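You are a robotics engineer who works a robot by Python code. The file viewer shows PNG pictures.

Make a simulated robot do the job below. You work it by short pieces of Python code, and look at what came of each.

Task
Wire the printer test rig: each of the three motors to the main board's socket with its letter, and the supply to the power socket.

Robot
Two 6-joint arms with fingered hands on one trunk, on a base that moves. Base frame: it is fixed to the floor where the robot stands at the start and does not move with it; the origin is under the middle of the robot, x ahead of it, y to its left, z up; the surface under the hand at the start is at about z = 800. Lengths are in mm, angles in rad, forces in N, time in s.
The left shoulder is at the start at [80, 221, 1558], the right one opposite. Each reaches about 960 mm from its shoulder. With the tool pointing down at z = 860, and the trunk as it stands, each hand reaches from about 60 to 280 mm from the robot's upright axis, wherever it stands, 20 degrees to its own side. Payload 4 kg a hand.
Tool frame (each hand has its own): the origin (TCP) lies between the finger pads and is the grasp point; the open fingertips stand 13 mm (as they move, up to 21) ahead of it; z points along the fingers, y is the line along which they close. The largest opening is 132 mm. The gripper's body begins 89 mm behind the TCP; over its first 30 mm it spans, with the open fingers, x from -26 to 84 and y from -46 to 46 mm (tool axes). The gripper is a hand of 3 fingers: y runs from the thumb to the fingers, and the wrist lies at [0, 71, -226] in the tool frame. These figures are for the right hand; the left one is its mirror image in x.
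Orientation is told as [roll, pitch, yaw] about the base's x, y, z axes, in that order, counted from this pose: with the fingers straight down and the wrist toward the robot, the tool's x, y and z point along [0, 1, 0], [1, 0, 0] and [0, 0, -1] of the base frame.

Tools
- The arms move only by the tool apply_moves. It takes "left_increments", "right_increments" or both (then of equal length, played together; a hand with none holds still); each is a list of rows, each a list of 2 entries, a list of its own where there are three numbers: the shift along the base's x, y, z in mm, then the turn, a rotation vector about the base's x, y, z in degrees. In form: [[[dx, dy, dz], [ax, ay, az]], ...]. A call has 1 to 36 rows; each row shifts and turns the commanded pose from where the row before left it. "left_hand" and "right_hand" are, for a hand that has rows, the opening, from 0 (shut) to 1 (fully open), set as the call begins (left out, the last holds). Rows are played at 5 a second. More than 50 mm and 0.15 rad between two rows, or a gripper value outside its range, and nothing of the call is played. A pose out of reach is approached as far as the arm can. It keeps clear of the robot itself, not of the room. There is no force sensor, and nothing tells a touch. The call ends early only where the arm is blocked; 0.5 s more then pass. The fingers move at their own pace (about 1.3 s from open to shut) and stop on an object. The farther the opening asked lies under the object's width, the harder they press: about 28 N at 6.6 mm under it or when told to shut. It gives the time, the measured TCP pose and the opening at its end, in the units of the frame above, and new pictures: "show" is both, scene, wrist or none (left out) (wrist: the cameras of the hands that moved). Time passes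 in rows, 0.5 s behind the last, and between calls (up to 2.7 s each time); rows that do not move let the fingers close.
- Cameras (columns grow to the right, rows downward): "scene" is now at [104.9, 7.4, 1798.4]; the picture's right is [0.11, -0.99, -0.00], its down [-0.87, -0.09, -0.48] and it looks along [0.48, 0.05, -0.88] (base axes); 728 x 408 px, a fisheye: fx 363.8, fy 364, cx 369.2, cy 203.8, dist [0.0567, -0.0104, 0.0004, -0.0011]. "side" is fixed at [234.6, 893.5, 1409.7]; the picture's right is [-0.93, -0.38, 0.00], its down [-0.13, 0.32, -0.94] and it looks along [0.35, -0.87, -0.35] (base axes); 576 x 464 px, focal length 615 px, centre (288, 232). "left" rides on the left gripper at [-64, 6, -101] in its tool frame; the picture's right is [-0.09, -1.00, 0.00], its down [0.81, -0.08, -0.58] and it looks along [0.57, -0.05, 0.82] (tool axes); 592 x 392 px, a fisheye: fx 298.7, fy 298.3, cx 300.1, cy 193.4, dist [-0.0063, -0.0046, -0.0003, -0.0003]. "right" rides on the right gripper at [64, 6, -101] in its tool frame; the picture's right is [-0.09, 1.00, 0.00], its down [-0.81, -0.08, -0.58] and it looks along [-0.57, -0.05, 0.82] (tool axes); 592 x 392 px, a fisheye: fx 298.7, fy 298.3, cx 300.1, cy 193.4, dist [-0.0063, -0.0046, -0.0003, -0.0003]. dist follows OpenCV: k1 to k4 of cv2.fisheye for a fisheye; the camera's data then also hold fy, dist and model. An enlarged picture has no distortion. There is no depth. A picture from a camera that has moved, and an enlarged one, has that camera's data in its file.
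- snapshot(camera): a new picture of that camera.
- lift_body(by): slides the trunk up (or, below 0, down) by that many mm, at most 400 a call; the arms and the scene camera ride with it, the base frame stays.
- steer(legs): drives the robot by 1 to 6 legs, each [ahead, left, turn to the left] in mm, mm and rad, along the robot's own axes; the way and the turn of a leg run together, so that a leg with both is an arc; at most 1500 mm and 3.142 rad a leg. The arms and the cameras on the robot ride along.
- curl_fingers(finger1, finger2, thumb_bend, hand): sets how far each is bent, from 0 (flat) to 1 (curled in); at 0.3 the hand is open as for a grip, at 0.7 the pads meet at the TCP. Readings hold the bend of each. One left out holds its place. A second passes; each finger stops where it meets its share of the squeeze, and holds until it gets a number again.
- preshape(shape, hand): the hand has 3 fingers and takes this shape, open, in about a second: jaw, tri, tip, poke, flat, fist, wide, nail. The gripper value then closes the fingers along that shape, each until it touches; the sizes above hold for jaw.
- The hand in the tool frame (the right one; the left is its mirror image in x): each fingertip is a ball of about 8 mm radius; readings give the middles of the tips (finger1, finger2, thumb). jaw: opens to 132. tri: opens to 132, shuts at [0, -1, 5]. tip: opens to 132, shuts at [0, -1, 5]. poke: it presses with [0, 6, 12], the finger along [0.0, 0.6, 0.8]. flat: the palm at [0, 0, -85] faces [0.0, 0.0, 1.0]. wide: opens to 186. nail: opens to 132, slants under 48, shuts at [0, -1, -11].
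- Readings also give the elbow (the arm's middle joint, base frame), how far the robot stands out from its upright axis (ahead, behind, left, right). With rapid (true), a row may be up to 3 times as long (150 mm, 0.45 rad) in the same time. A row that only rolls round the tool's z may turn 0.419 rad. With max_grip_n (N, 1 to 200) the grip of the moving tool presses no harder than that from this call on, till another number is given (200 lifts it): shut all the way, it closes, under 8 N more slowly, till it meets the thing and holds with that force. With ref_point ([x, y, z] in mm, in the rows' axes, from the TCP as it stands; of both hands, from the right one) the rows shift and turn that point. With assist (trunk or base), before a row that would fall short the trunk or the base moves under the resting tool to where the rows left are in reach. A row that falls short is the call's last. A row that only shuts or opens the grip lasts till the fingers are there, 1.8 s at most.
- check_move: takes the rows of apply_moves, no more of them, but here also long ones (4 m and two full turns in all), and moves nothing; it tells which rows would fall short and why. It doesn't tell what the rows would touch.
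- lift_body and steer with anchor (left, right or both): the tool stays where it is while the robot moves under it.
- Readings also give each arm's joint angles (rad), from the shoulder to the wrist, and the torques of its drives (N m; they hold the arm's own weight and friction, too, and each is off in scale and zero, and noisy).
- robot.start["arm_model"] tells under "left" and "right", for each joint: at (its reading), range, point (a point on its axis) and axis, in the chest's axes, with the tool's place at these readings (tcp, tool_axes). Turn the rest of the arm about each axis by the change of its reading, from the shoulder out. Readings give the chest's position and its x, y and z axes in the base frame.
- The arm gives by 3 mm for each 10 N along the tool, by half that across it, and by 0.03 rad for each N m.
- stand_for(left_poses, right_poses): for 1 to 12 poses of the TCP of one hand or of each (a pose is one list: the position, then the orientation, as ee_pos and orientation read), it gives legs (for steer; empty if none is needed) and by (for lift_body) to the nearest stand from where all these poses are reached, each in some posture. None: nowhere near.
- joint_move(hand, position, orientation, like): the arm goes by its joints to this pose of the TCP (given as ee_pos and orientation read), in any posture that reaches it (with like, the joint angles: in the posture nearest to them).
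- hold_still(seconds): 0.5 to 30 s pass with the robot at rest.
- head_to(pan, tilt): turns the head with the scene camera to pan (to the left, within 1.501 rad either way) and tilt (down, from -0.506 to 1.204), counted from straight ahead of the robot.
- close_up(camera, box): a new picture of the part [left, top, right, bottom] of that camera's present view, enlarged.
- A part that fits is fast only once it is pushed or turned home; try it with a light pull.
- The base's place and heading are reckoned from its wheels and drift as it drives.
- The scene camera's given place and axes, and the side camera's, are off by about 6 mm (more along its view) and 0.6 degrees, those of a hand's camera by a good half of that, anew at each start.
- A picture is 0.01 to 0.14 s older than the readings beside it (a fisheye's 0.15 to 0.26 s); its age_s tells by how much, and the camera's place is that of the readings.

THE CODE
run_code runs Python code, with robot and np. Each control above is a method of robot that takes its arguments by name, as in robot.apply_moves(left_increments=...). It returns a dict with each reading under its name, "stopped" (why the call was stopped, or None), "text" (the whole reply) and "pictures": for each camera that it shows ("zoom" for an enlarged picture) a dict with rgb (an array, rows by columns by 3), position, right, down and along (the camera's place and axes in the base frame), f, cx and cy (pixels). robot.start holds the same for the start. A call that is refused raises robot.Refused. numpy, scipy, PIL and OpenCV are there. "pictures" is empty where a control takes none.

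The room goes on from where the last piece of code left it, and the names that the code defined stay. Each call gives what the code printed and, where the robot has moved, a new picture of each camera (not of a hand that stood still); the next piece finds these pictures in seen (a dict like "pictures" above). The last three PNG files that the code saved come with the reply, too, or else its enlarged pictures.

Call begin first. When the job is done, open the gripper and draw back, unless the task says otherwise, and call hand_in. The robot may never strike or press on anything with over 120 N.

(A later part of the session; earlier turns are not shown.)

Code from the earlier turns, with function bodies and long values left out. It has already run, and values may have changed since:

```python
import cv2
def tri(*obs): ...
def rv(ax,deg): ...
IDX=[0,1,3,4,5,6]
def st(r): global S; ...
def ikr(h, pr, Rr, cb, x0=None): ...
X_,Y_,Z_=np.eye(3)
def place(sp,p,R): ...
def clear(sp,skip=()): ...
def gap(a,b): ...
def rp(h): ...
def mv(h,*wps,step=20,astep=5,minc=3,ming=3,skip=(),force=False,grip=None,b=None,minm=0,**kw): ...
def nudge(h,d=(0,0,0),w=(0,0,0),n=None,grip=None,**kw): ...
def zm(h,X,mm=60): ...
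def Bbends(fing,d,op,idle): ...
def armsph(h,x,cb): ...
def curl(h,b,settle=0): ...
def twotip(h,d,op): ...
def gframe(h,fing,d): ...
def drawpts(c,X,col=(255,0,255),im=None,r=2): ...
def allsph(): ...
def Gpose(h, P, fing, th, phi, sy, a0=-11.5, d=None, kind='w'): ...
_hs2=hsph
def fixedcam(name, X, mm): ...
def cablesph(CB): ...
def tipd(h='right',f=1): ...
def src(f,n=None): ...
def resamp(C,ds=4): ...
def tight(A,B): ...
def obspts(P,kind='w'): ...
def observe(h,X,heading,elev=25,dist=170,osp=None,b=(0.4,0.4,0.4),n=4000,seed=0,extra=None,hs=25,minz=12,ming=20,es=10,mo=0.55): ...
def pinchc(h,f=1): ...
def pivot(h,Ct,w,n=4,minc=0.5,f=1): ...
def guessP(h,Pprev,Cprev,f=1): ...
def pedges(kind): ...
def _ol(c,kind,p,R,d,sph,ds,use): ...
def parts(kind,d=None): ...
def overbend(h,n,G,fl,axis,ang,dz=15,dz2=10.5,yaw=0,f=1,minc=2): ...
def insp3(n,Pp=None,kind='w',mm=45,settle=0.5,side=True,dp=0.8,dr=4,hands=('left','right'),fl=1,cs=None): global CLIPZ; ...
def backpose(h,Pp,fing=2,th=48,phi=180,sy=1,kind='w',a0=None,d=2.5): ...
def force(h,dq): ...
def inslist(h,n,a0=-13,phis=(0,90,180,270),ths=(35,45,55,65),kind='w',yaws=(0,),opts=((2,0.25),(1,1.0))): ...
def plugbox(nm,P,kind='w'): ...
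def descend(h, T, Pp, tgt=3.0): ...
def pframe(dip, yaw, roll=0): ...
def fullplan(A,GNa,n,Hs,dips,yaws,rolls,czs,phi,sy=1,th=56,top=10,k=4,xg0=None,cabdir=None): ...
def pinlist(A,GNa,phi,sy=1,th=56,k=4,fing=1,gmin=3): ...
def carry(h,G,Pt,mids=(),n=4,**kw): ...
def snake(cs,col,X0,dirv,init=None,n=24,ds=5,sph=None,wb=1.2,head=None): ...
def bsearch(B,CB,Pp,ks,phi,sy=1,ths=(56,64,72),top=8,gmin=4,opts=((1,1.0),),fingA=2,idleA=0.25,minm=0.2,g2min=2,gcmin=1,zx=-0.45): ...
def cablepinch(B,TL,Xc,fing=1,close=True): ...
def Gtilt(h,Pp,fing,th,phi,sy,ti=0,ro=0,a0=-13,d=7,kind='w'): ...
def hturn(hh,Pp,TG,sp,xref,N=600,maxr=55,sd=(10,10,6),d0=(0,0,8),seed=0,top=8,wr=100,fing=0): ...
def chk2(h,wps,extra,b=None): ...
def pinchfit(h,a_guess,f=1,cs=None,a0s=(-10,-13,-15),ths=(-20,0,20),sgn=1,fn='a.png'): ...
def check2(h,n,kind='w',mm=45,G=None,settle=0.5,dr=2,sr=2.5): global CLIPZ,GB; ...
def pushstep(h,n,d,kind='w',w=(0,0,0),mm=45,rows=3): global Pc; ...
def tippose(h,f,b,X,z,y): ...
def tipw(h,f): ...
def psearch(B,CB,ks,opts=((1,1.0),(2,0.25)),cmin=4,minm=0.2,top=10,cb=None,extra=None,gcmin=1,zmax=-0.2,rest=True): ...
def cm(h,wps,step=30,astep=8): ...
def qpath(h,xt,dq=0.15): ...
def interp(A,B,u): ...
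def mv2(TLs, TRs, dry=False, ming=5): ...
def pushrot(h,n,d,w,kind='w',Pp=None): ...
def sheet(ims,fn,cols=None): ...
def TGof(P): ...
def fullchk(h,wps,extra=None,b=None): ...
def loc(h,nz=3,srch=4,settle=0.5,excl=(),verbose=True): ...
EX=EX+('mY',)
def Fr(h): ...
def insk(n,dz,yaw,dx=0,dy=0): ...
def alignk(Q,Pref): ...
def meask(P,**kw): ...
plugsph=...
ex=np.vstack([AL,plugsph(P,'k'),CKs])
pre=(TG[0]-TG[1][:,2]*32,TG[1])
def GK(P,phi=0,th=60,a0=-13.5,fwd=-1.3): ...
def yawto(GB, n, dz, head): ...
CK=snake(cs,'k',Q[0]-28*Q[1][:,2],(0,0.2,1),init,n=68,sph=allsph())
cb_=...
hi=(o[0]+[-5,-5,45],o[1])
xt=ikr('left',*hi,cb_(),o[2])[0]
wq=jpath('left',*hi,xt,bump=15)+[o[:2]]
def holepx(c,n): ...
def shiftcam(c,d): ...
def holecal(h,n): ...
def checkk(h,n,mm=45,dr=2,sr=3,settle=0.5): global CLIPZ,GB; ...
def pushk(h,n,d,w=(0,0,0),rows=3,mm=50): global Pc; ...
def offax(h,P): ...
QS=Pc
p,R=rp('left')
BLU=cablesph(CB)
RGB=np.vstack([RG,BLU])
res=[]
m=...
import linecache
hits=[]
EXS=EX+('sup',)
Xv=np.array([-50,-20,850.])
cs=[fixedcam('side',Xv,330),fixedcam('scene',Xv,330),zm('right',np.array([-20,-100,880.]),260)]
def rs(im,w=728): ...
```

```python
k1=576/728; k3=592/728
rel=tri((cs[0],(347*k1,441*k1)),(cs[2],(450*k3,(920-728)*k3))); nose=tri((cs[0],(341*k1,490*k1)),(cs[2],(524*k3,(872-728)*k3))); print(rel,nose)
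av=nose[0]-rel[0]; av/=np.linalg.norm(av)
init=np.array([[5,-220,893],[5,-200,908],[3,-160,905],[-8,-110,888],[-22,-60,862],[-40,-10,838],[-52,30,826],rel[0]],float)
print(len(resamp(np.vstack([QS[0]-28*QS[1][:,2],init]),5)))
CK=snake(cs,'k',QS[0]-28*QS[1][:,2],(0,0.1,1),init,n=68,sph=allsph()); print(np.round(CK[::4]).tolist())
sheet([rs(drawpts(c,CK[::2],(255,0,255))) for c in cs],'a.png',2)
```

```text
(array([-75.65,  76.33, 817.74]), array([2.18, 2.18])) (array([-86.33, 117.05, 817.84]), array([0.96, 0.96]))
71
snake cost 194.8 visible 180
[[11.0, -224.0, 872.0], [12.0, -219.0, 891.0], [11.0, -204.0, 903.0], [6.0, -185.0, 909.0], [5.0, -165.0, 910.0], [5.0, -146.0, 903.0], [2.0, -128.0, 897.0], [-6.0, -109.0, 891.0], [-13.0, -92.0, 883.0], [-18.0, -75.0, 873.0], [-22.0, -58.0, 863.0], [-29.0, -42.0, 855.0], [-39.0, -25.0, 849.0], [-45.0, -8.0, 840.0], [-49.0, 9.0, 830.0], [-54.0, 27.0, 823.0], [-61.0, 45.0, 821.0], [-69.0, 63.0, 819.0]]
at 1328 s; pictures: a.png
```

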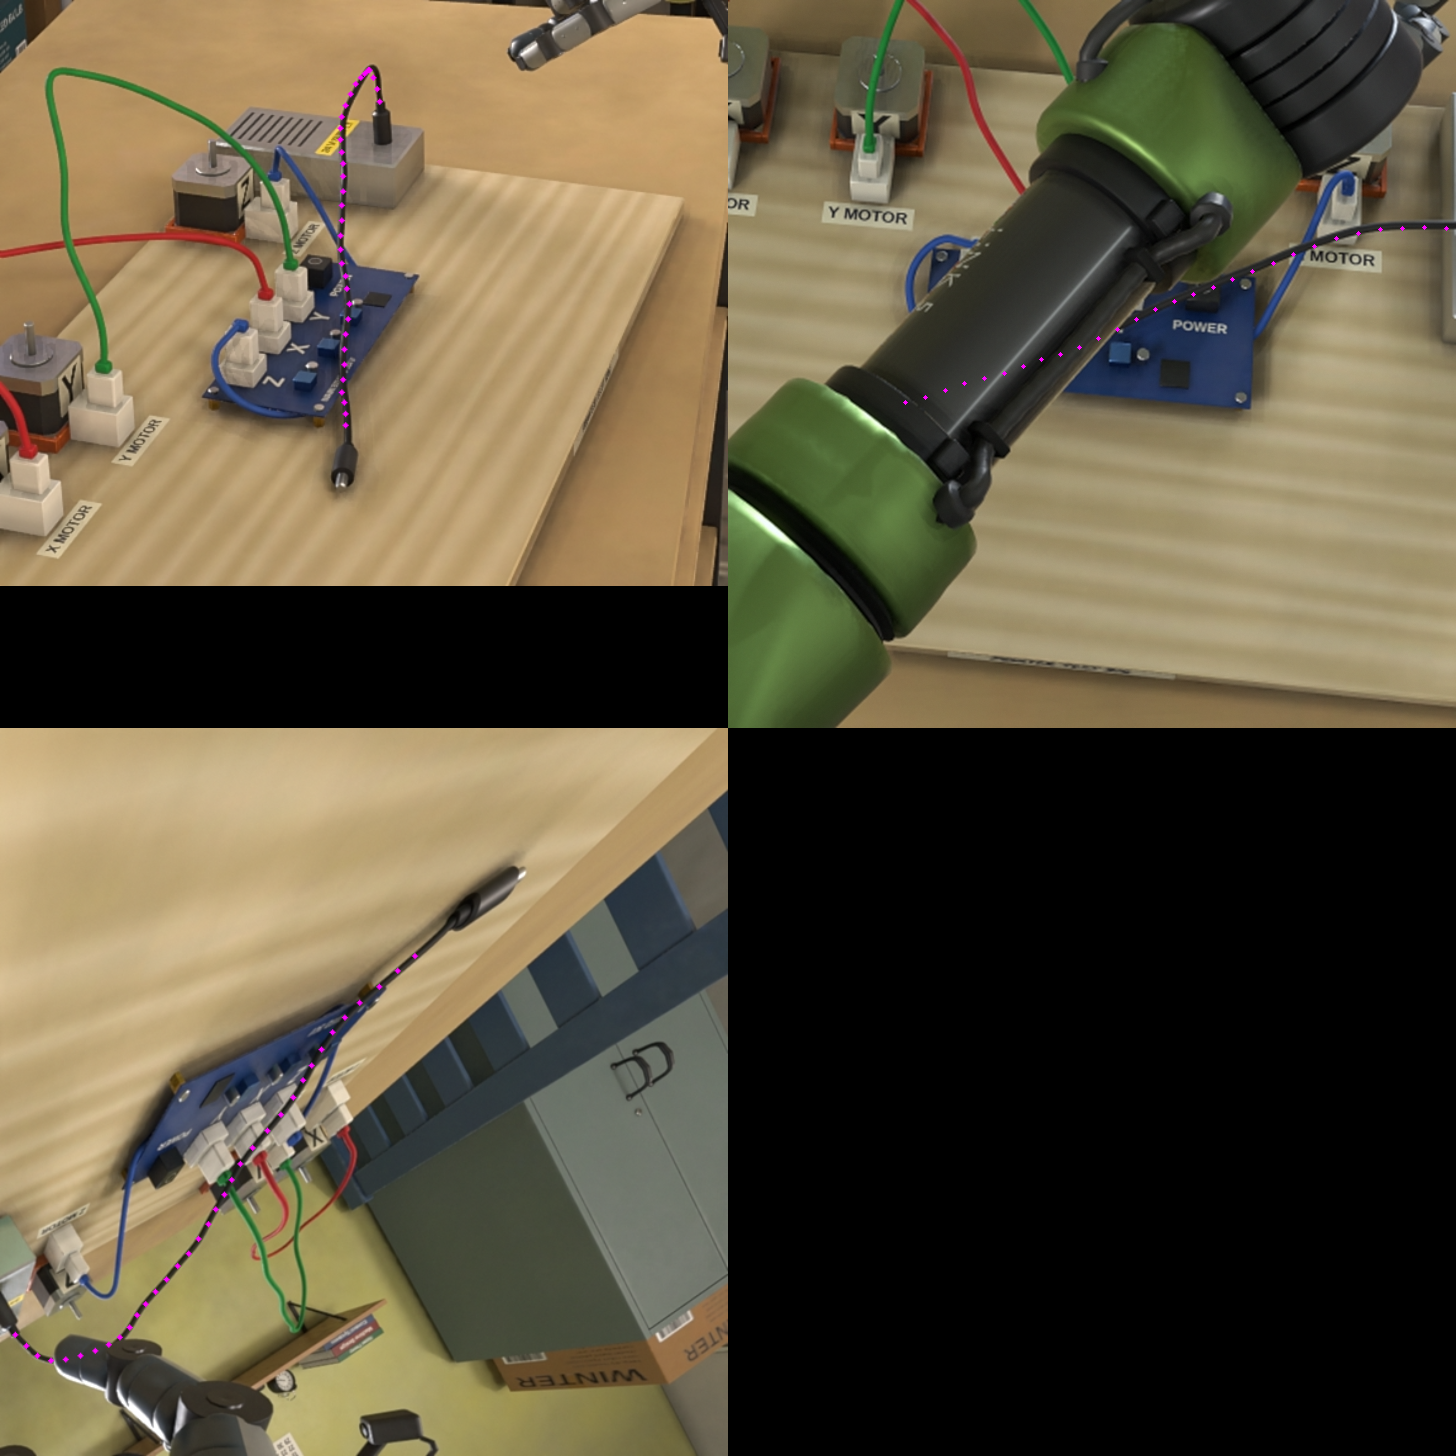

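```python
CF=resamp(np.vstack([rel[0],CK[::-1]]),5); print(len(CF),np.round(CF[[18,20,22,24,26,28]]))
out=psearch('left',CF,[20,22,24,26],opts=((1,1.0),),extra=RGB,top=25,cmin=5)
```

```text
72 [[-46.  -4. 838.]
 [-44. -13. 843.]
 [-40. -21. 847.]
 [-36. -30. 850.]
 [-32. -38. 853.]
 [-27. -46. 856.]]
47
0.89 22 1 -15 1 105 (9.9, 'chips') 1.7 0.86 [-0.54  0.07  1.16 -0.76 -0.8  -0.86] [ 0.48 -0.44 -0.76]
0.88 22 1 -15 1 120 (10.6, 'chips') 1.7 0.81 [-0.44  0.01  1.11 -0.82 -0.43 -0.71] [ 0.53 -0.62 -0.58]
0.88 24 1 -15 1 90 (9.9, 'chips') 2.4 0.66 [-0.65  0.28  0.96 -0.8  -1.2  -0.93] [ 0.36 -0.14 -0.92]
0.88 24 1 -15 1 105 (10.8, 'plugbX') 2.3 0.82 [-0.58  0.12  1.12 -0.77 -0.93 -0.87] [ 0.46 -0.36 -0.81]
0.81 24 1 -15 1 120 (9.4, 'plugbX') 2.3 0.84 [-0.5   0.04  1.14 -0.8  -0.59 -0.75] [ 0.52 -0.55 -0.65]
0.8 22 1 -15 1 90 (8.9, 'chips') 1.8 0.76 [-0.61  0.19  1.06 -0.78 -1.1  -0.93] [ 0.39 -0.23 -0.89]
0.78 24 1 -30 1 120 (9.5, 'chips') 2.6 0.73 [-0.64  0.04  1.03 -1.35 -0.74 -0.19] [ 0.7  -0.44 -0.57]
0.71 24 1 -15 -1 105 (9.6, 'plugbX') 3.3 0.46 [-0.27  0.13  1.01 -2.03  1.04 -2.54] [ 0.46 -0.36 -0.81]
0.68 22 1 -15 1 75 (7.8, 'chips') 2.0 0.49 [-0.67  0.39  0.79 -0.82 -1.31 -0.95] [ 0.28 -0.01 -0.96]
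0.66 24 1 -30 1 105 (8.0, 'chips') 2.6 0.71 [-0.72  0.13  1.01 -1.13 -1.03 -0.46] [ 0.65 -0.23 -0.72]
0.59 20 1 -30 1 120 (7.5, 'chips') 1.7 0.66 [-0.46 -0.    0.96 -1.85 -0.4   0.3 ] [ 0.65 -0.63 -0.44]
0.59 22 1 -30 1 120 (7.5, 'chips') 2.2 0.7 [-0.59  0.01  1.   -1.49 -0.63 -0.  ] [ 0.71 -0.5  -0.5 ]
0.57 22 1 -15 -1 105 (9.8, 'chips') 2.7 0.27 [-0.21  0.13  0.94 -1.91  1.09 -2.73] [ 0.48 -0.44 -0.76]
0.56 20 1 -15 1 75 (6.0, 'chips') 1.5 0.67 [-0.63  0.26  0.97 -0.81 -1.17 -1.06] [ 0.3  -0.12 -0.95]
0.56 24 1 -30 1 90 (6.9, 'chips') 2.7 0.53 [-0.77  0.3   0.83 -1.06 -1.29 -0.58] [ 0.56 -0.01 -0.83]
0.55 20 1 -30 1 105 (6.4, 'chips') 1.7 0.78 [-0.58  0.01  1.08 -1.24 -0.68 -0.37] [ 0.64 -0.44 -0.62]
0.53 22 1 0 1 90 (6.3, 'chips') 1.3 0.73 [-0.49  0.26  1.03 -0.48 -1.07 -1.29] [ 0.16 -0.35 -0.92]
0.52 24 1 -30 1 135 (7.5, 'rig') 2.7 0.58 [-0.53  0.04  0.88 -1.95 -0.51  0.47] [ 0.7  -0.61 -0.37]
0.51 20 1 -15 1 105 (5.6, 'chips') 1.3 0.86 [-0.44  0.03  1.16 -0.64 -0.57 -1.04] [ 0.43 -0.56 -0.71]
0.51 24 1 -15 1 75 (9.3, 'chips') 2.4 0.22 [-0.7   0.54  0.52 -0.85 -1.34 -0.88] [ 0.24  0.08 -0.97]
0.5 20 1 -15 1 90 (5.4, 'chips') 1.4 0.84 [-0.54  0.11  1.14 -0.73 -0.91 -1.05] [ 0.38 -0.35 -0.86]
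0.5 22 1 0 1 75 (6.7, 'relbX') 1.4 0.45 [-0.57  0.44  0.75 -0.62 -1.24 -1.25] [ 0.06 -0.12 -0.99]
0.5 26 1 -30 1 90 (7.8, 'plugbY') 2.5 0.43 [-0.78  0.37  0.73 -1.04 -1.34 -0.51] [ 0.56  0.03 -0.83]
0.49 20 1 -15 -1 90 (6.7, 'chips') 2.3 0.47 [-0.23  0.16  0.99 -2.13  1.17 -2.53] [ 0.38 -0.35 -0.86]
0.49 22 1 -30 1 105 (6.0, 'chips') 2.3 0.75 [-0.68  0.07  1.05 -1.17 -0.92 -0.38] [ 0.67 -0.31 -0.67]
at 1328 s; pictures: none, as the robot has not moved
```

```python
o=[x for x in out if x[1:6]==(24,1,-15,1,90)][0]; TL=o[-1]; Xc=CF[24]
spo=_hs2('left',Bbends(1,4.2,5,1.0))
print([ (round(gap(place(spo,TL[0]-TL[1][:,2]*k,TL[1]),RGB),1), clear(place(spo,TL[0]-TL[1][:,2]*k,TL[1]))) for k in (0,15,35,60)])
pre=(TL[0]-TL[1][:,2]*35,TL[1]); hi=(pre[0]+[-25,-5,70],pre[1]); xt,m=ikr('left',*hi,cb_(),o[10]); print(xt,m)
ex=np.vstack([RGB,cablesph(CK)])
p,R=rp('left')
wq=[(p+[-60,0,0],R),(np.array([-70,-90,1000.]),interp((p,R),hi,0.6)[1]),hi,pre]; r_=fullchk('left',wq,ex,b=Bbends(1,4.2,5,1.0)); cm('left',wq)
print(S['left_bend'],Bbends(1,4.2,5,1.0)); src(twotip)
```

```text
[(17.2, (9.9, 'chips')), (24.7, (19.4, 'relbX')), (32.5, (30.1, 'relbX')), (43.7, (49.3, 'relbX'))]
Traceback (most recent call last):
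  File "code477", line 4, in <module>
    pre=(TL[0]-TL[1][:,2]*35,TL[1]); hi=(pre[0]+[-25,-5,70],pre[1]); xt,m=ikr('left',*hi,cb_(),o[10]); print(xt,m)
                                                                          ~~~^^^^^^^^^^^^^^^^^^^^^^^^
  File "code21", line 38, in ikr
    x,e=ik6(h,pos,R,s); sc=margin(h,x) if e<0.5 else -e/100
        ~~~^^^^^^^^^^^
  File "code21", line 23, in ik6
    p,Rr,P,A=fk6(h,x); e=np.r_[pos-p,250*lg(R@Rr.T)]
             ~~~^^^^^
  File "code21", line 14, in fk6
    P[i]=R@m['p'][i]+t; A[i]=R@m['a'][i]; Ri=rod(m['a'][i],x[i]-m['at'][i])
                                                           ~^^^
IndexError: index 3 is out of bounds for axis 0 with size 3
at 1328 s; pictures: none, as the robot has not moved
```

```python
pre=(TL[0]-TL[1][:,2]*35,TL[1]); hi=(pre[0]+[-25,-5,70],pre[1]); xt,m=ikr('left',*hi,cb_(),o[9]); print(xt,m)
ex=np.vstack([RGB,cablesph(CK)])
p,R=rp('left')
wq=[(p+[-60,0,0],R),(np.array([-60,-90,1000.]),interp((p,R),hi,0.6)[1]),hi,pre]; r_=fullchk('left',wq,ex,b=Bbends(1,4.2,5,1.0)); cm('left',wq)
print(S['left_bend'],Bbends(1,4.2,5,1.0)); src(twotip)
```

```text
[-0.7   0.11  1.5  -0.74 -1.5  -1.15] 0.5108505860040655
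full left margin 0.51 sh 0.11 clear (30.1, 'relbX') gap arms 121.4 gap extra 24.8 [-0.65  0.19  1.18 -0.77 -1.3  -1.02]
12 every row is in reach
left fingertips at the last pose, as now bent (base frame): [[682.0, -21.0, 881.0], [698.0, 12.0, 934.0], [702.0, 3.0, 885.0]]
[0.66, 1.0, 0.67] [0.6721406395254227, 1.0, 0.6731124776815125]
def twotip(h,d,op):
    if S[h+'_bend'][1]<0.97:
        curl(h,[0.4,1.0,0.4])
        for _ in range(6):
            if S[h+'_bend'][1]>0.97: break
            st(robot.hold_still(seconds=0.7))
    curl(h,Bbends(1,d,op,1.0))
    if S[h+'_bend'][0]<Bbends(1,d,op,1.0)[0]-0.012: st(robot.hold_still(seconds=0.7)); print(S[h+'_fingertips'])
at 1328 s; pictures: scene, side
```

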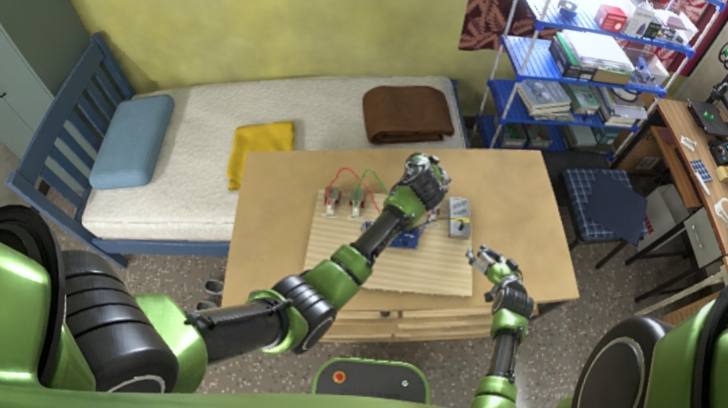

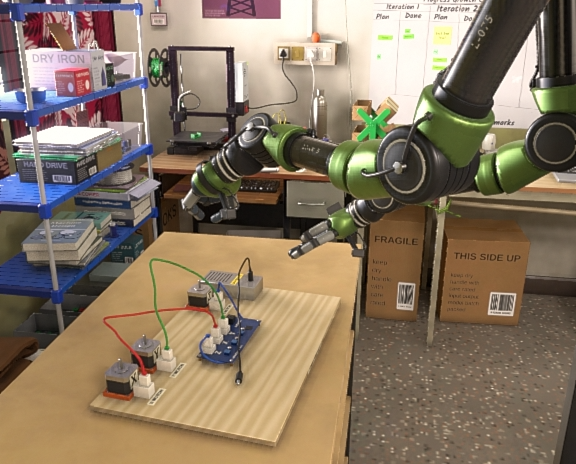

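```python
twotip('left',4.2,5)
mv('left',*wq,step=25,astep=7)
loc('left',excl=EXS); loc('right',settle=0,excl=EXS)
cs=[zm('left',Xc,120),zm('right',Xc,120),fixedcam('side',Xc,140)]
C2=snake(cs,'k',CF[14],CF[15]-CF[14],init=CF[15:36],n=20,ds=5,sph=allsph()); print(C2[10],Xc)
sheet([rs(drawpts(c,C2,(255,0,255)),592) for c in cs],'a.png',3)
```

```text
curl left [0.67, 1.0, 0.67] [[-11.7, 13.1, 5.4], [12.1, -20.6, -43.6], [-0.1, -13.3, 3.7]]
mv left margin 0.511 clear (29.7, 'relbX') gap 121.1 err [-1.59  1.26 -1.18] 0.3
loc left [-43.09 -23.92 889.26] off [2.27 1.68 0.49] n 11
loc right [ -79.19 -256.65  912.49] off [-0.57  0.81 -0.41] n 6
side off [2.18 2.73 0.  ] 7 [0.36 0.32 0.  ]
snake cost 14.0 visible 49
[-35.72 -29.28 849.85] [-36.24 -29.58 850.28]
at 1332 s; pictures: scene, left, side, a.png
```

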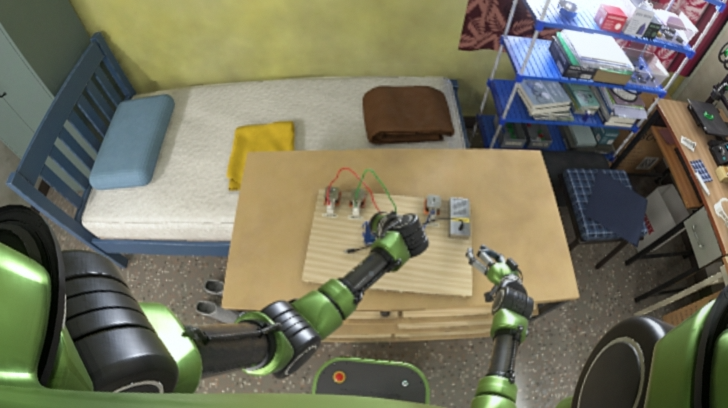

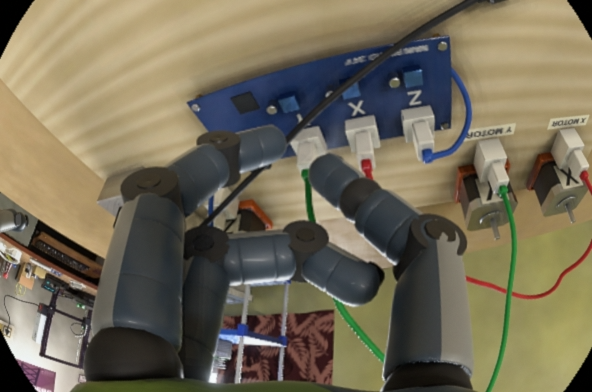

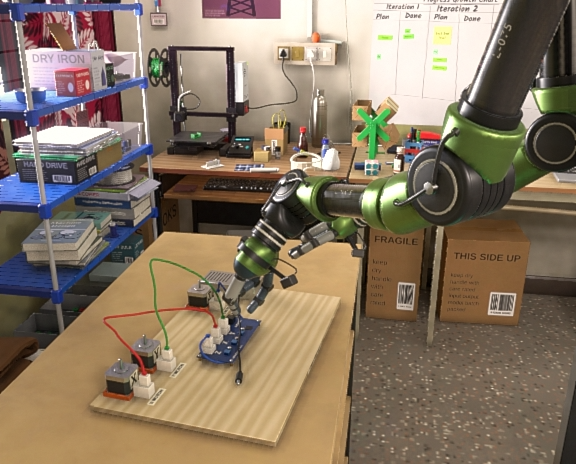

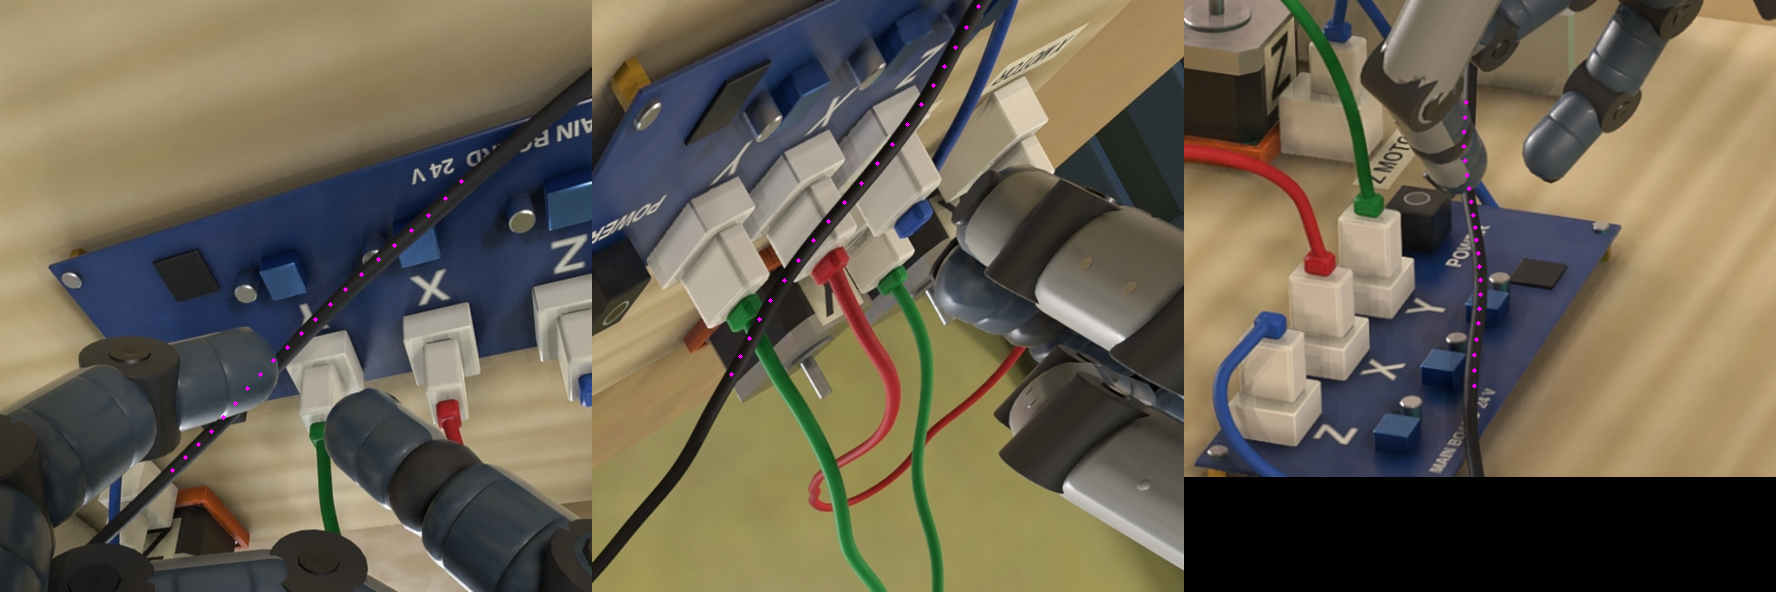

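```python
Xc=C2[10]; nudge('left',n=1,max_grip_n=14)
cablepinch('left',TL,Xc,close=False)
c3=[zm('left',Xc,45),zm('right',Xc,45),fixedcam('side',Xc,70)]
p,R=rp('left'); pc=p+R@gframe('left',1,4.2)[0]
sheet([rs(drawpts(c,np.array([pc]),(0,255,255)),592) for c in c3],'a.png',3)
```

```text
mv left margin 0.71 clear (15.2, 'relbX') gap 150.8 err [ 1.68 -0.9   0.14] 0.6
settled left [-0.88 -0.39  1.03]
pinch centre [-34.85 -28.84 848.83]
side off [2.12 2.7  0.  ] 6 [0.32 0.35 0.  ]
at 1337 s; pictures: scene, left, side, a.png
```

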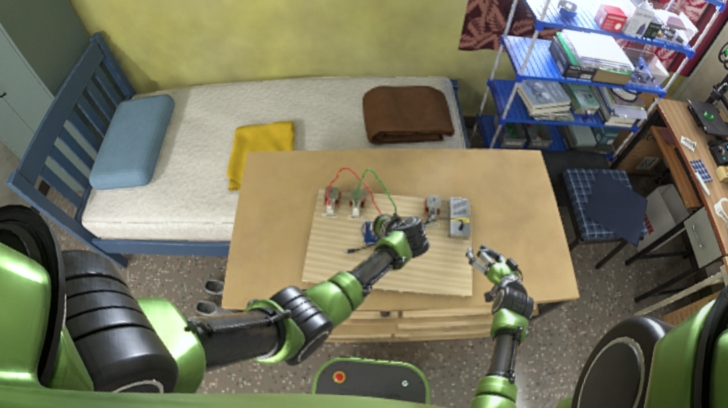

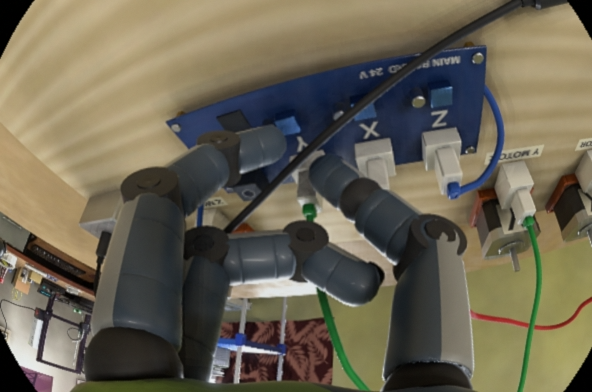

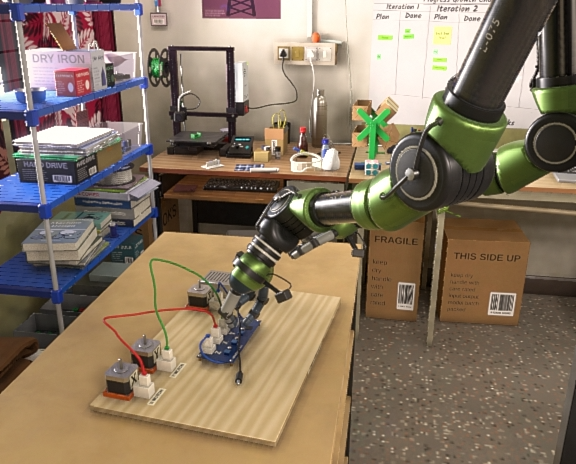

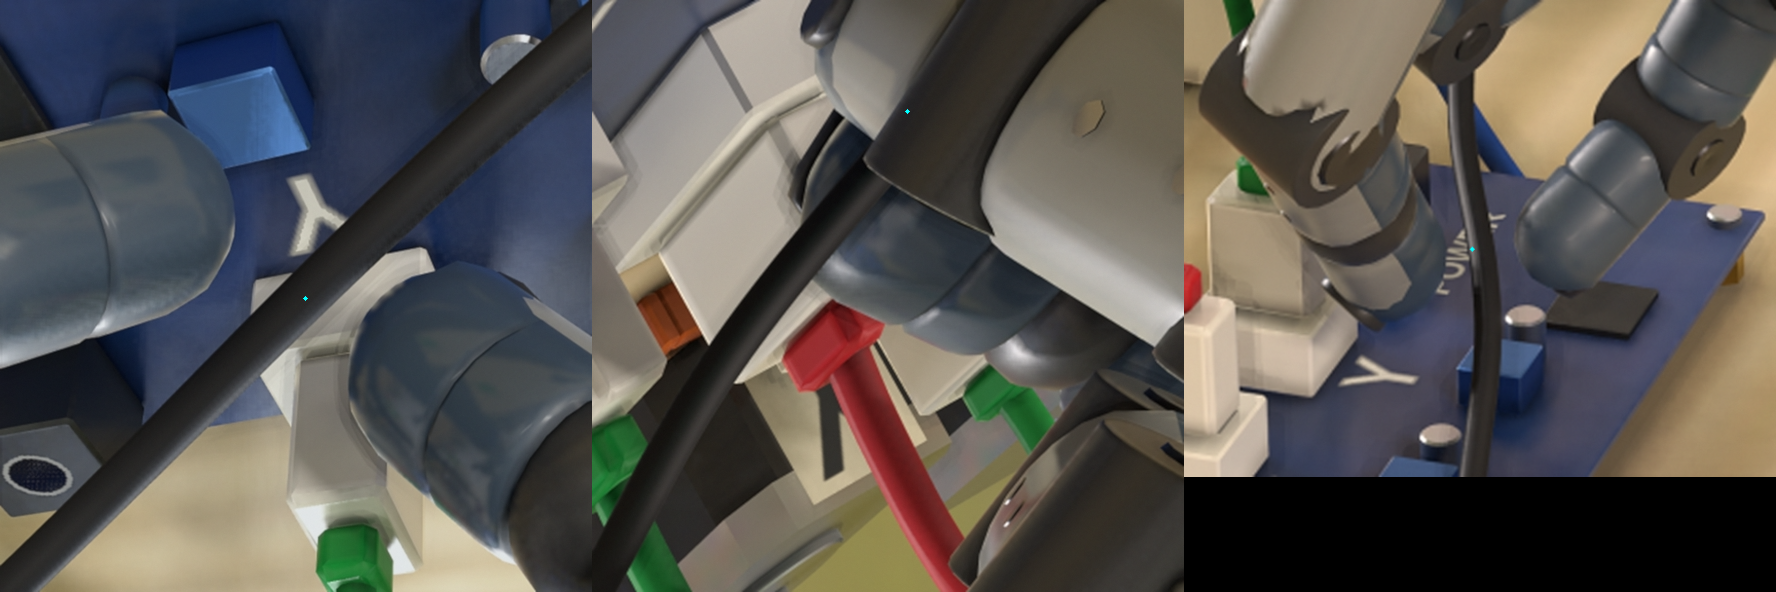

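```python
curl('left',[0.75,None,0.74],0.8); print(tipd('left',0))
loc('left',settle=0,verbose=False,excl=EXS)
c3=[zm('left',Xc,45),zm('right',Xc,45),fixedcam('side',Xc,70)]
sheet([rs(c['rgb'],592) for c in c3],'a.png',3)
```

```text
curl left [0.71, 1.0, 0.73] [[-11.3, 6.8, 2.1], [12.1, -20.6, -43.6], [0.0, -5.7, 2.4]]
16.9
side off [2.12 2.7  0.  ] 6 [0.32 0.35 0.  ]
at 1339 s; pictures: scene, left, side, a.png
```

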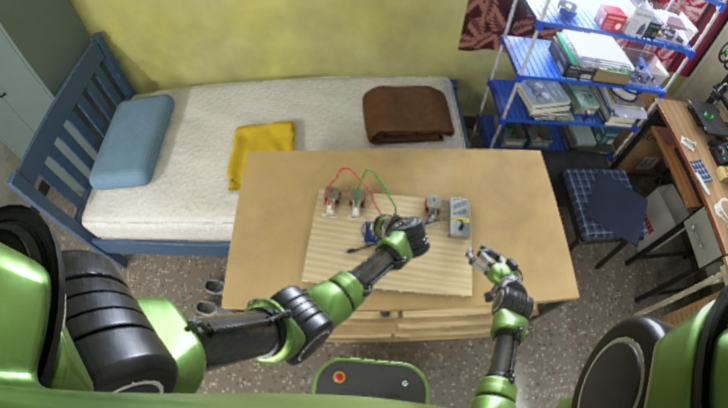

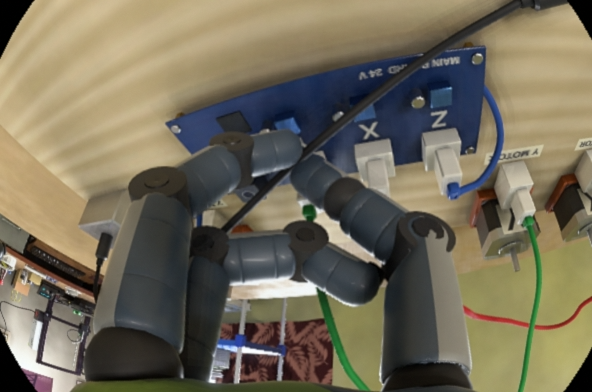

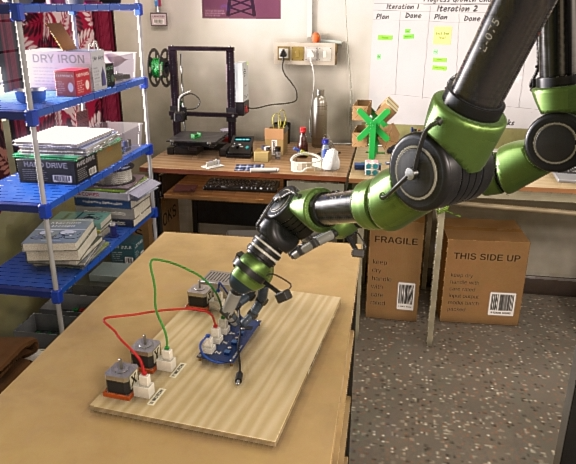

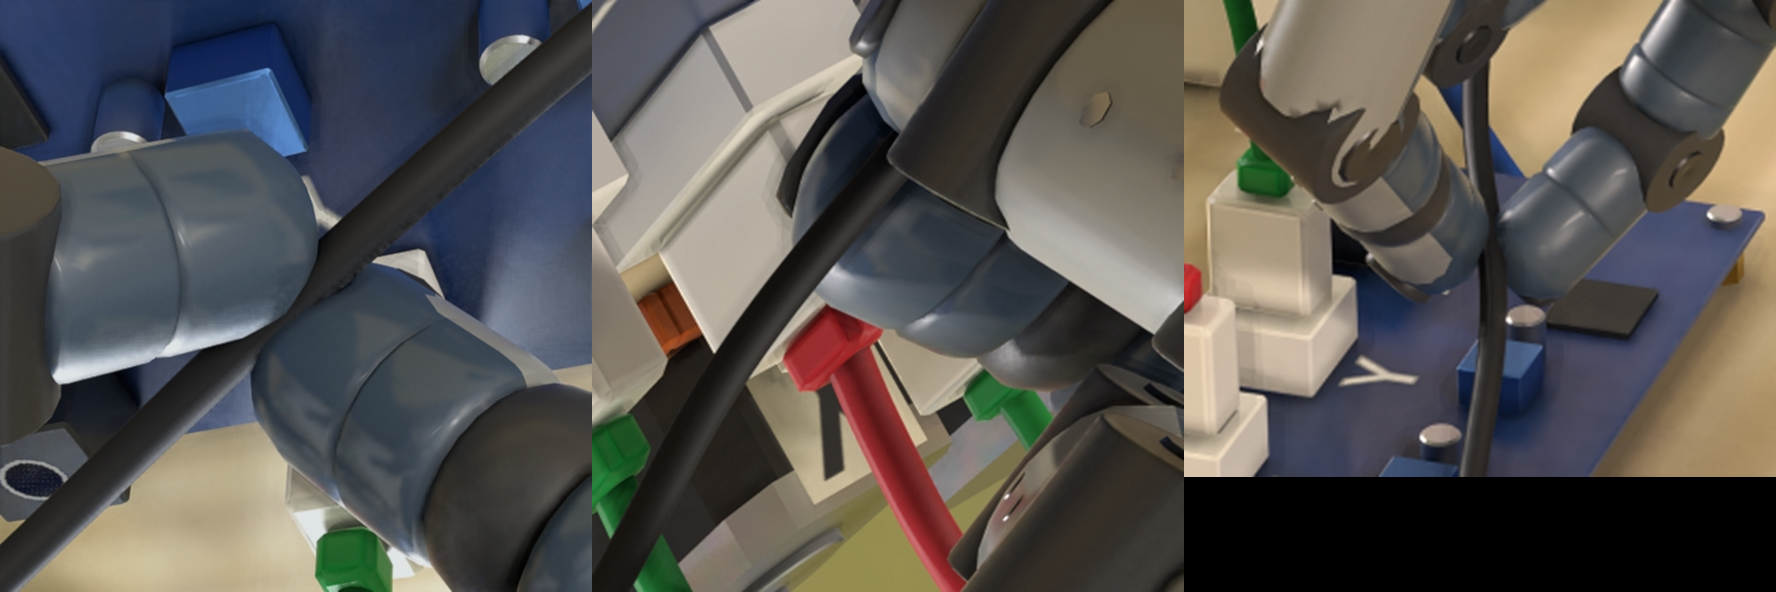

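```python
mL=gframe('left',1,4.2)[0]; pL,RL=rp('left'); XL=pL+RL@mL; print(XL)
RS=QS[0]-28*QS[1][:,2]
def LP(X,R): return (np.array(X,float)-R@mL,R)
tgL=C2[9]-C2[11]; tgL/=np.linalg.norm(tgL); axL=np.cross(tgL,-Z_); axL/=np.linalg.norm(axL); print(tgL,axL)
wl=[LP((-52,-40,885),RL),LP((-72,-62,935),rv(axL,8)@RL)]
for w in wl: print(np.linalg.norm(w[0]+w[1]@mL-RS))
r_=fullchk('left',wl,RGB)
mv('left',*wl,step=7)
st(robot.hold_still(seconds=0.6)); print(tipd('left',0))
loc('left',settle=0,excl=EXS)
Xv=np.array([-50,-50,880.]); cs=[fixedcam('side',Xv,300),zm('right',Xv,260),zm('left',(-80,30,830),200)]
sheet([rs(c['rgb'],592) for c in cs],'a.png',3)
```

```text
[-35.33 -28.63 848.95]
[-0.4   0.87 -0.3 ] [-0.91 -0.42  0.  ]
194.7719288505279
192.40807333135075
full left margin 0.62 sh 0.11 clear (19.2, 'chips') gap arms 128.8 gap extra 23.5 [-0.73  0.11  1.44 -0.71 -1.38 -1.  ]
mv left margin 0.623 clear (19.2, 'chips') gap 128.8 err [-1.71 -1.25 -1.7 ] 0.3
16.9
loc left [-68.35 -63.46 941.77] off [ 1.72 -0.48  0.23] n 12
side off [2.21 2.7  0.  ] 11 [0.4  0.34 0.  ]
at 1343 s; pictures: scene, left, side, a.png
```

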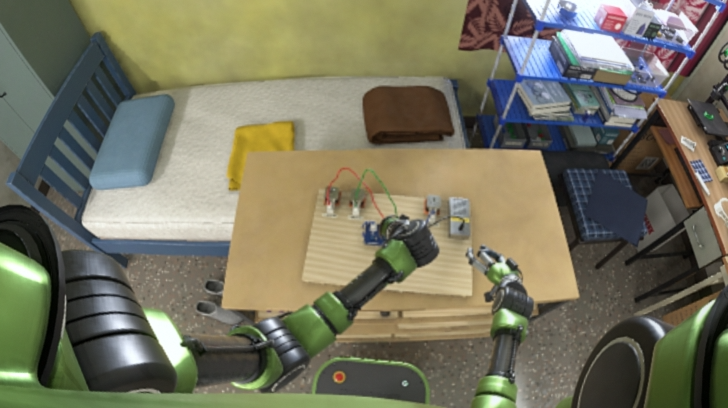

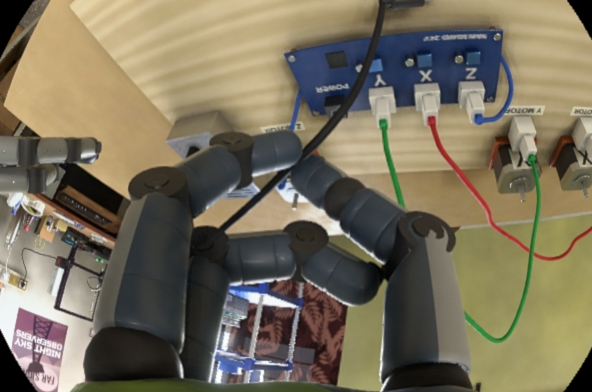

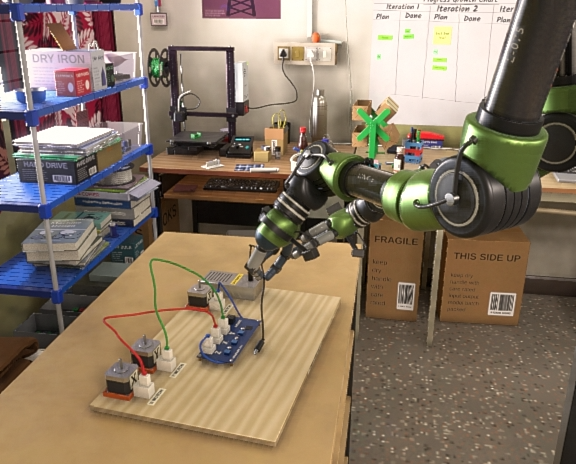

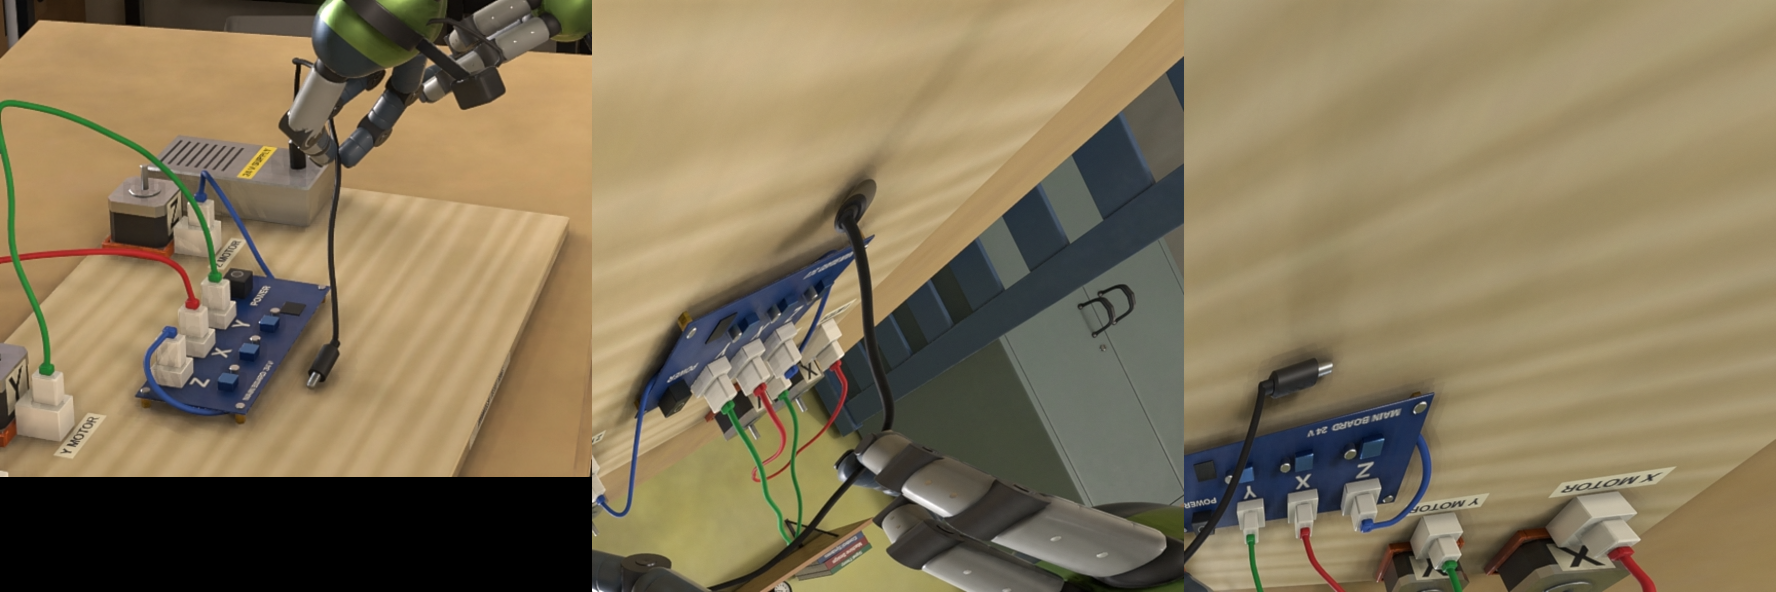

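```python
wl=[LP((-78,-78,968),rv(axL,12)@RL),LP((-78,-100,1002),rv(axL,16)@RL)]
for w in wl: print(np.linalg.norm(w[0]+w[1]@mL-RS))
r_=fullchk('left',wl,RGB)
mv('left',*wl,step=6)
st(robot.hold_still(seconds=3)); print(tipd('left',0))
loc('left',settle=0,excl=EXS); loc('right',settle=0,excl=EXS)
Xv=np.array([-85,-65,880.]); cs=[fixedcam('side',Xv,130),zm('right',Xv,110),zm('left',Xv,110),fixedcam('scene',Xv,150)]
sheet([rs(c['rgb'],592) for c in cs],'a.png',2)
```

```text
195.85078114914393
200.22153121139831
full left margin 0.55 sh 0.08 clear (100.4, 'relbY') gap arms 118.1 gap extra 84.0 [-0.78  0.08  1.63 -0.66 -1.45 -0.99]
mv left margin 0.554 clear (100.4, 'relbY') gap 118.1 err [-0.54 -1.81 -0.94] 0.4
16.9
loc left [ -75.33 -101.23 1009.73] off [1.29 0.83 0.45] n 13
loc right [ -79.18 -256.71  912.49] off [-0.47  0.74 -0.43] n 6
side off [2.24 2.77 0.  ] 10 [0.34 0.32 0.  ]
scene off [ 8.91 -2.98  0.  ] 4 [0.62 0.18 0.  ]
at 1349 s; pictures: scene, left, side, a.png
```

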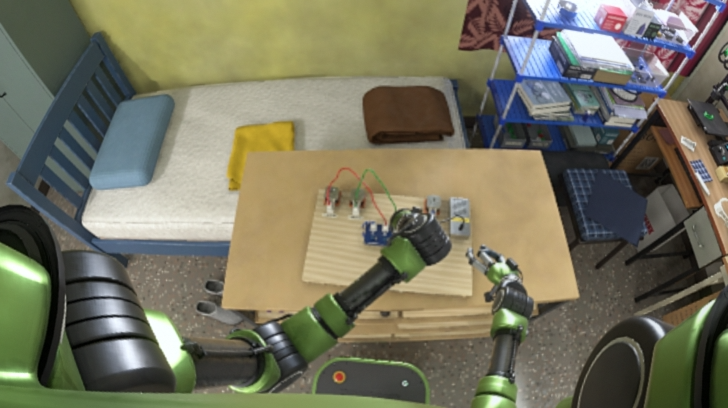

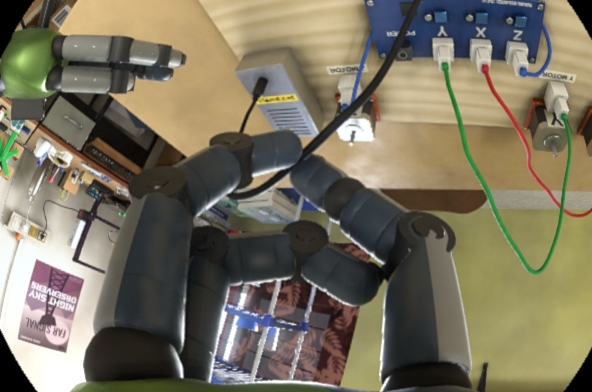

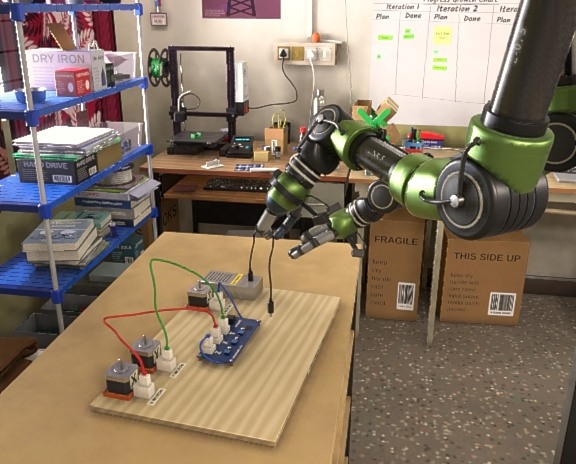

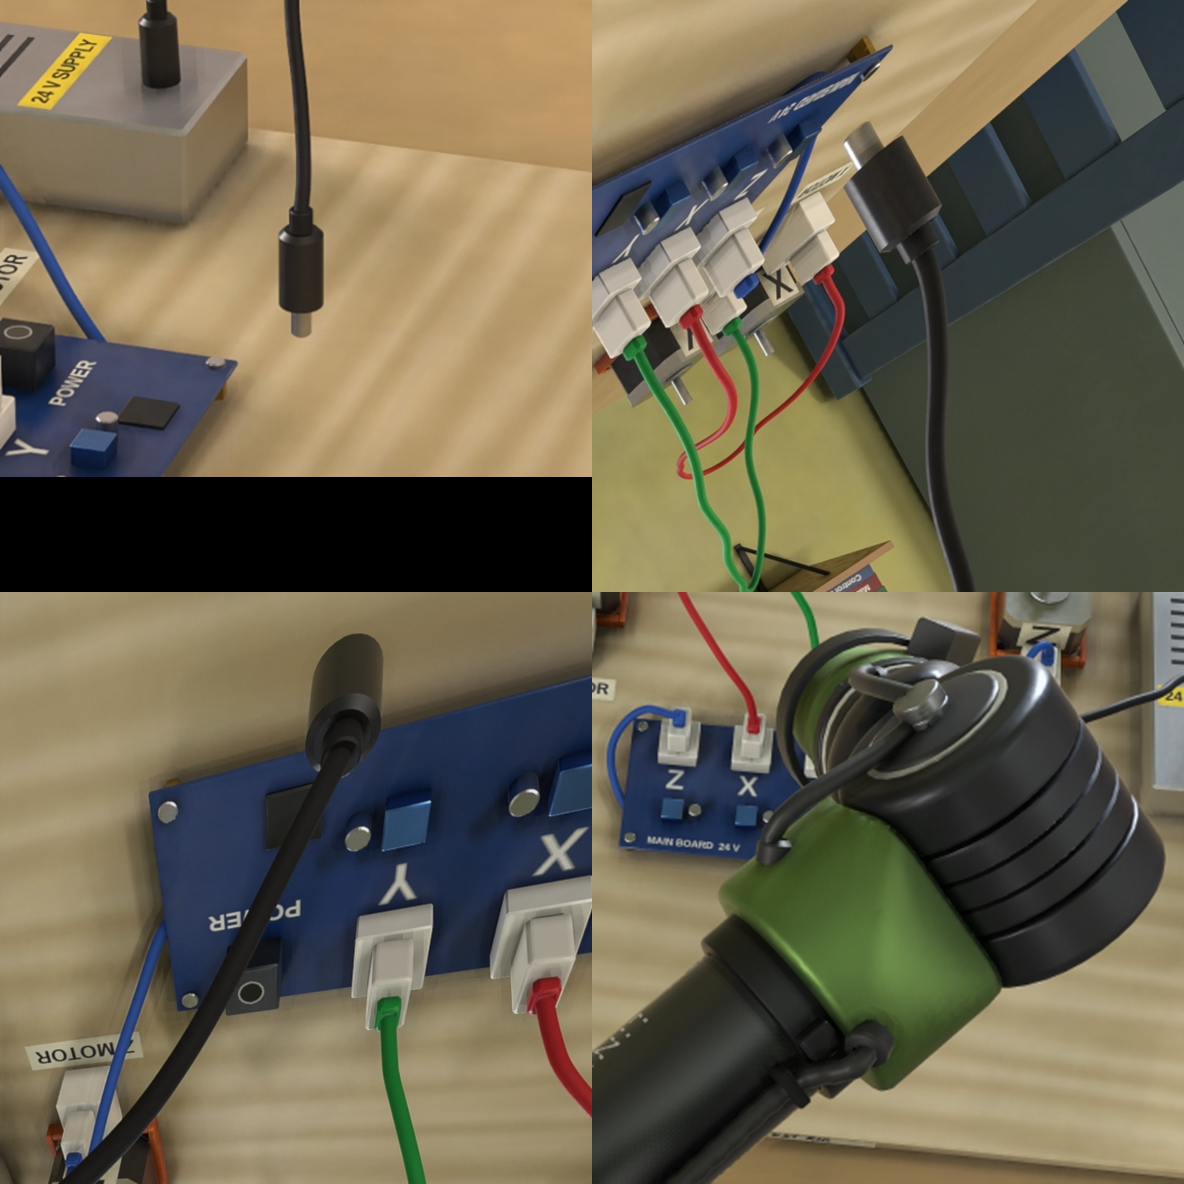

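```python
k2=576/592
relp=tri((cs[0],(301*k2,210*k2)),(cs[1],(921-592,256)),(cs[2],(343,742-592))); print(relp)
Rk=insk('bP',0,30)[1]; print(Rk)
P=meask((relp[0]-Z_*28,Rk),cs=cs[:3],dp=1.5,dr=4,keep=2); print(P)
TH=57
def GK(P,th=TH,a0=-13.5,fwd=0.0):
    T=Gpose('right',P,1,th,0,-1,a0=a0,d=9,kind='k')[:2]; return (T[0]+T[1][:,2]*fwd,T[1])
bo=Bbends(1,12,4,1.0); so=_hs2('right',bo); sc_=_hs2('right',Bbends(1,12,0,1.0))
for a0 in (-13.5,-12):
  for yaw in (25,30,35):
    T=GK(insk('bP',0,yaw),a0=a0); print(a0,yaw,clear(place(sc_,*T)),clear(place(so,*T)),round(gap(place(so,*T),RGB),1),round(gap(place(so,*T),BLU),1),ikr('right',*T,cb_(),np.array([-0.33,-0.08,1.39,-0.71,-0.7,-0.54])))
TG=GK(P); pre=(TG[0]-TG[1][:,2]*35,TG[1]); xt,m=ikr('right',*pre,cb_(),np.array([-0.33,-0.08,1.39,-0.71,-0.7,-0.54])); print(pre[0],xt,m)
AL=armsph('left',np.array(S['left_joint angles'])[IDX],cb_())
p,R=rp('right'); wq=[(p+[-40,30,5],R),pre]; fullchk('right',wq,np.vstack([AL,plugsph(P,'k')]),b=bo); cm('right',wq)
```

```text
(array([-91.29, -50.72, 896.92]), array([0.67, 0.98, 1.21]))
[[ 0.87  0.5  -0.  ]
 [ 0.5  -0.87 -0.  ]
 [ 0.    0.   -1.  ]]
multifit [np.float32(0.76), np.float32(0.76), np.float32(0.76), np.float32(0.76), np.float32(0.76), np.float32(0.75)] p [-90.66 -50.51 869.34] w [0.992, 0.128, 0.004] a [0.006, -0.014, -1.0] spread [0.02 0.09 0.02]
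(array([-90.66, -50.51, 869.34]), array([[ 0.87,  0.5 ,  0.01],
       [ 0.5 , -0.87, -0.01],
       [-0.  ,  0.02, -1.  ]]))
-13.5 25 (4.6, 'bP') (4.7, 'plugbY') 5.9 5.9 (array([-0.38,  0.03,  1.09, -0.9 , -0.69, -0.24]), np.float64(0.7907348040967639))
-13.5 30 (4.4, 'bP') (4.4, 'bP') 4.2 4.2 (array([-0.33,  0.02,  1.1 , -0.85, -0.6 , -0.37]), np.float64(0.7989859782382189))
-13.5 35 (4.2, 'bP') (4.0, 'bP') 2.4 2.4 (array([-0.28,  0.02,  1.1 , -0.78, -0.51, -0.53]), np.float64(0.8001402964417565))
-12 25 (3.2, 'bP') (3.6, 'bP') 5.0 5.0 (array([-0.38,  0.03,  1.08, -0.9 , -0.69, -0.24]), np.float64(0.7823391683223371))
-12 30 (3.0, 'bP') (3.2, 'bP') 3.2 3.2 (array([-0.33,  0.02,  1.09, -0.86, -0.6 , -0.36]), np.float64(0.7906488747706988))
-12 35 (2.8, 'bP') (2.8, 'bP') 1.4 1.4 (array([-0.28,  0.02,  1.09, -0.79, -0.51, -0.52]), np.float64(0.7918126841324511))
[-115.03  -68.73  909.12] [-0.54 -0.32  1.59 -0.81 -0.85 -0.35] 0.8341584758846914
full right margin 0.73 sh -0.43 clear (78.6, 'rig') gap arms 49.8 gap extra 20.8 [-0.54 -0.32  1.59 -0.81 -0.85 -0.35]
8 every row is in reach
right fingertips at the last pose, as now bent (base frame): [[618.0, -42.0, 906.0], [616.0, -104.0, 932.0], [640.0, -79.0, 897.0]]
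at 1349 s; pictures: scene, side, a.png
```

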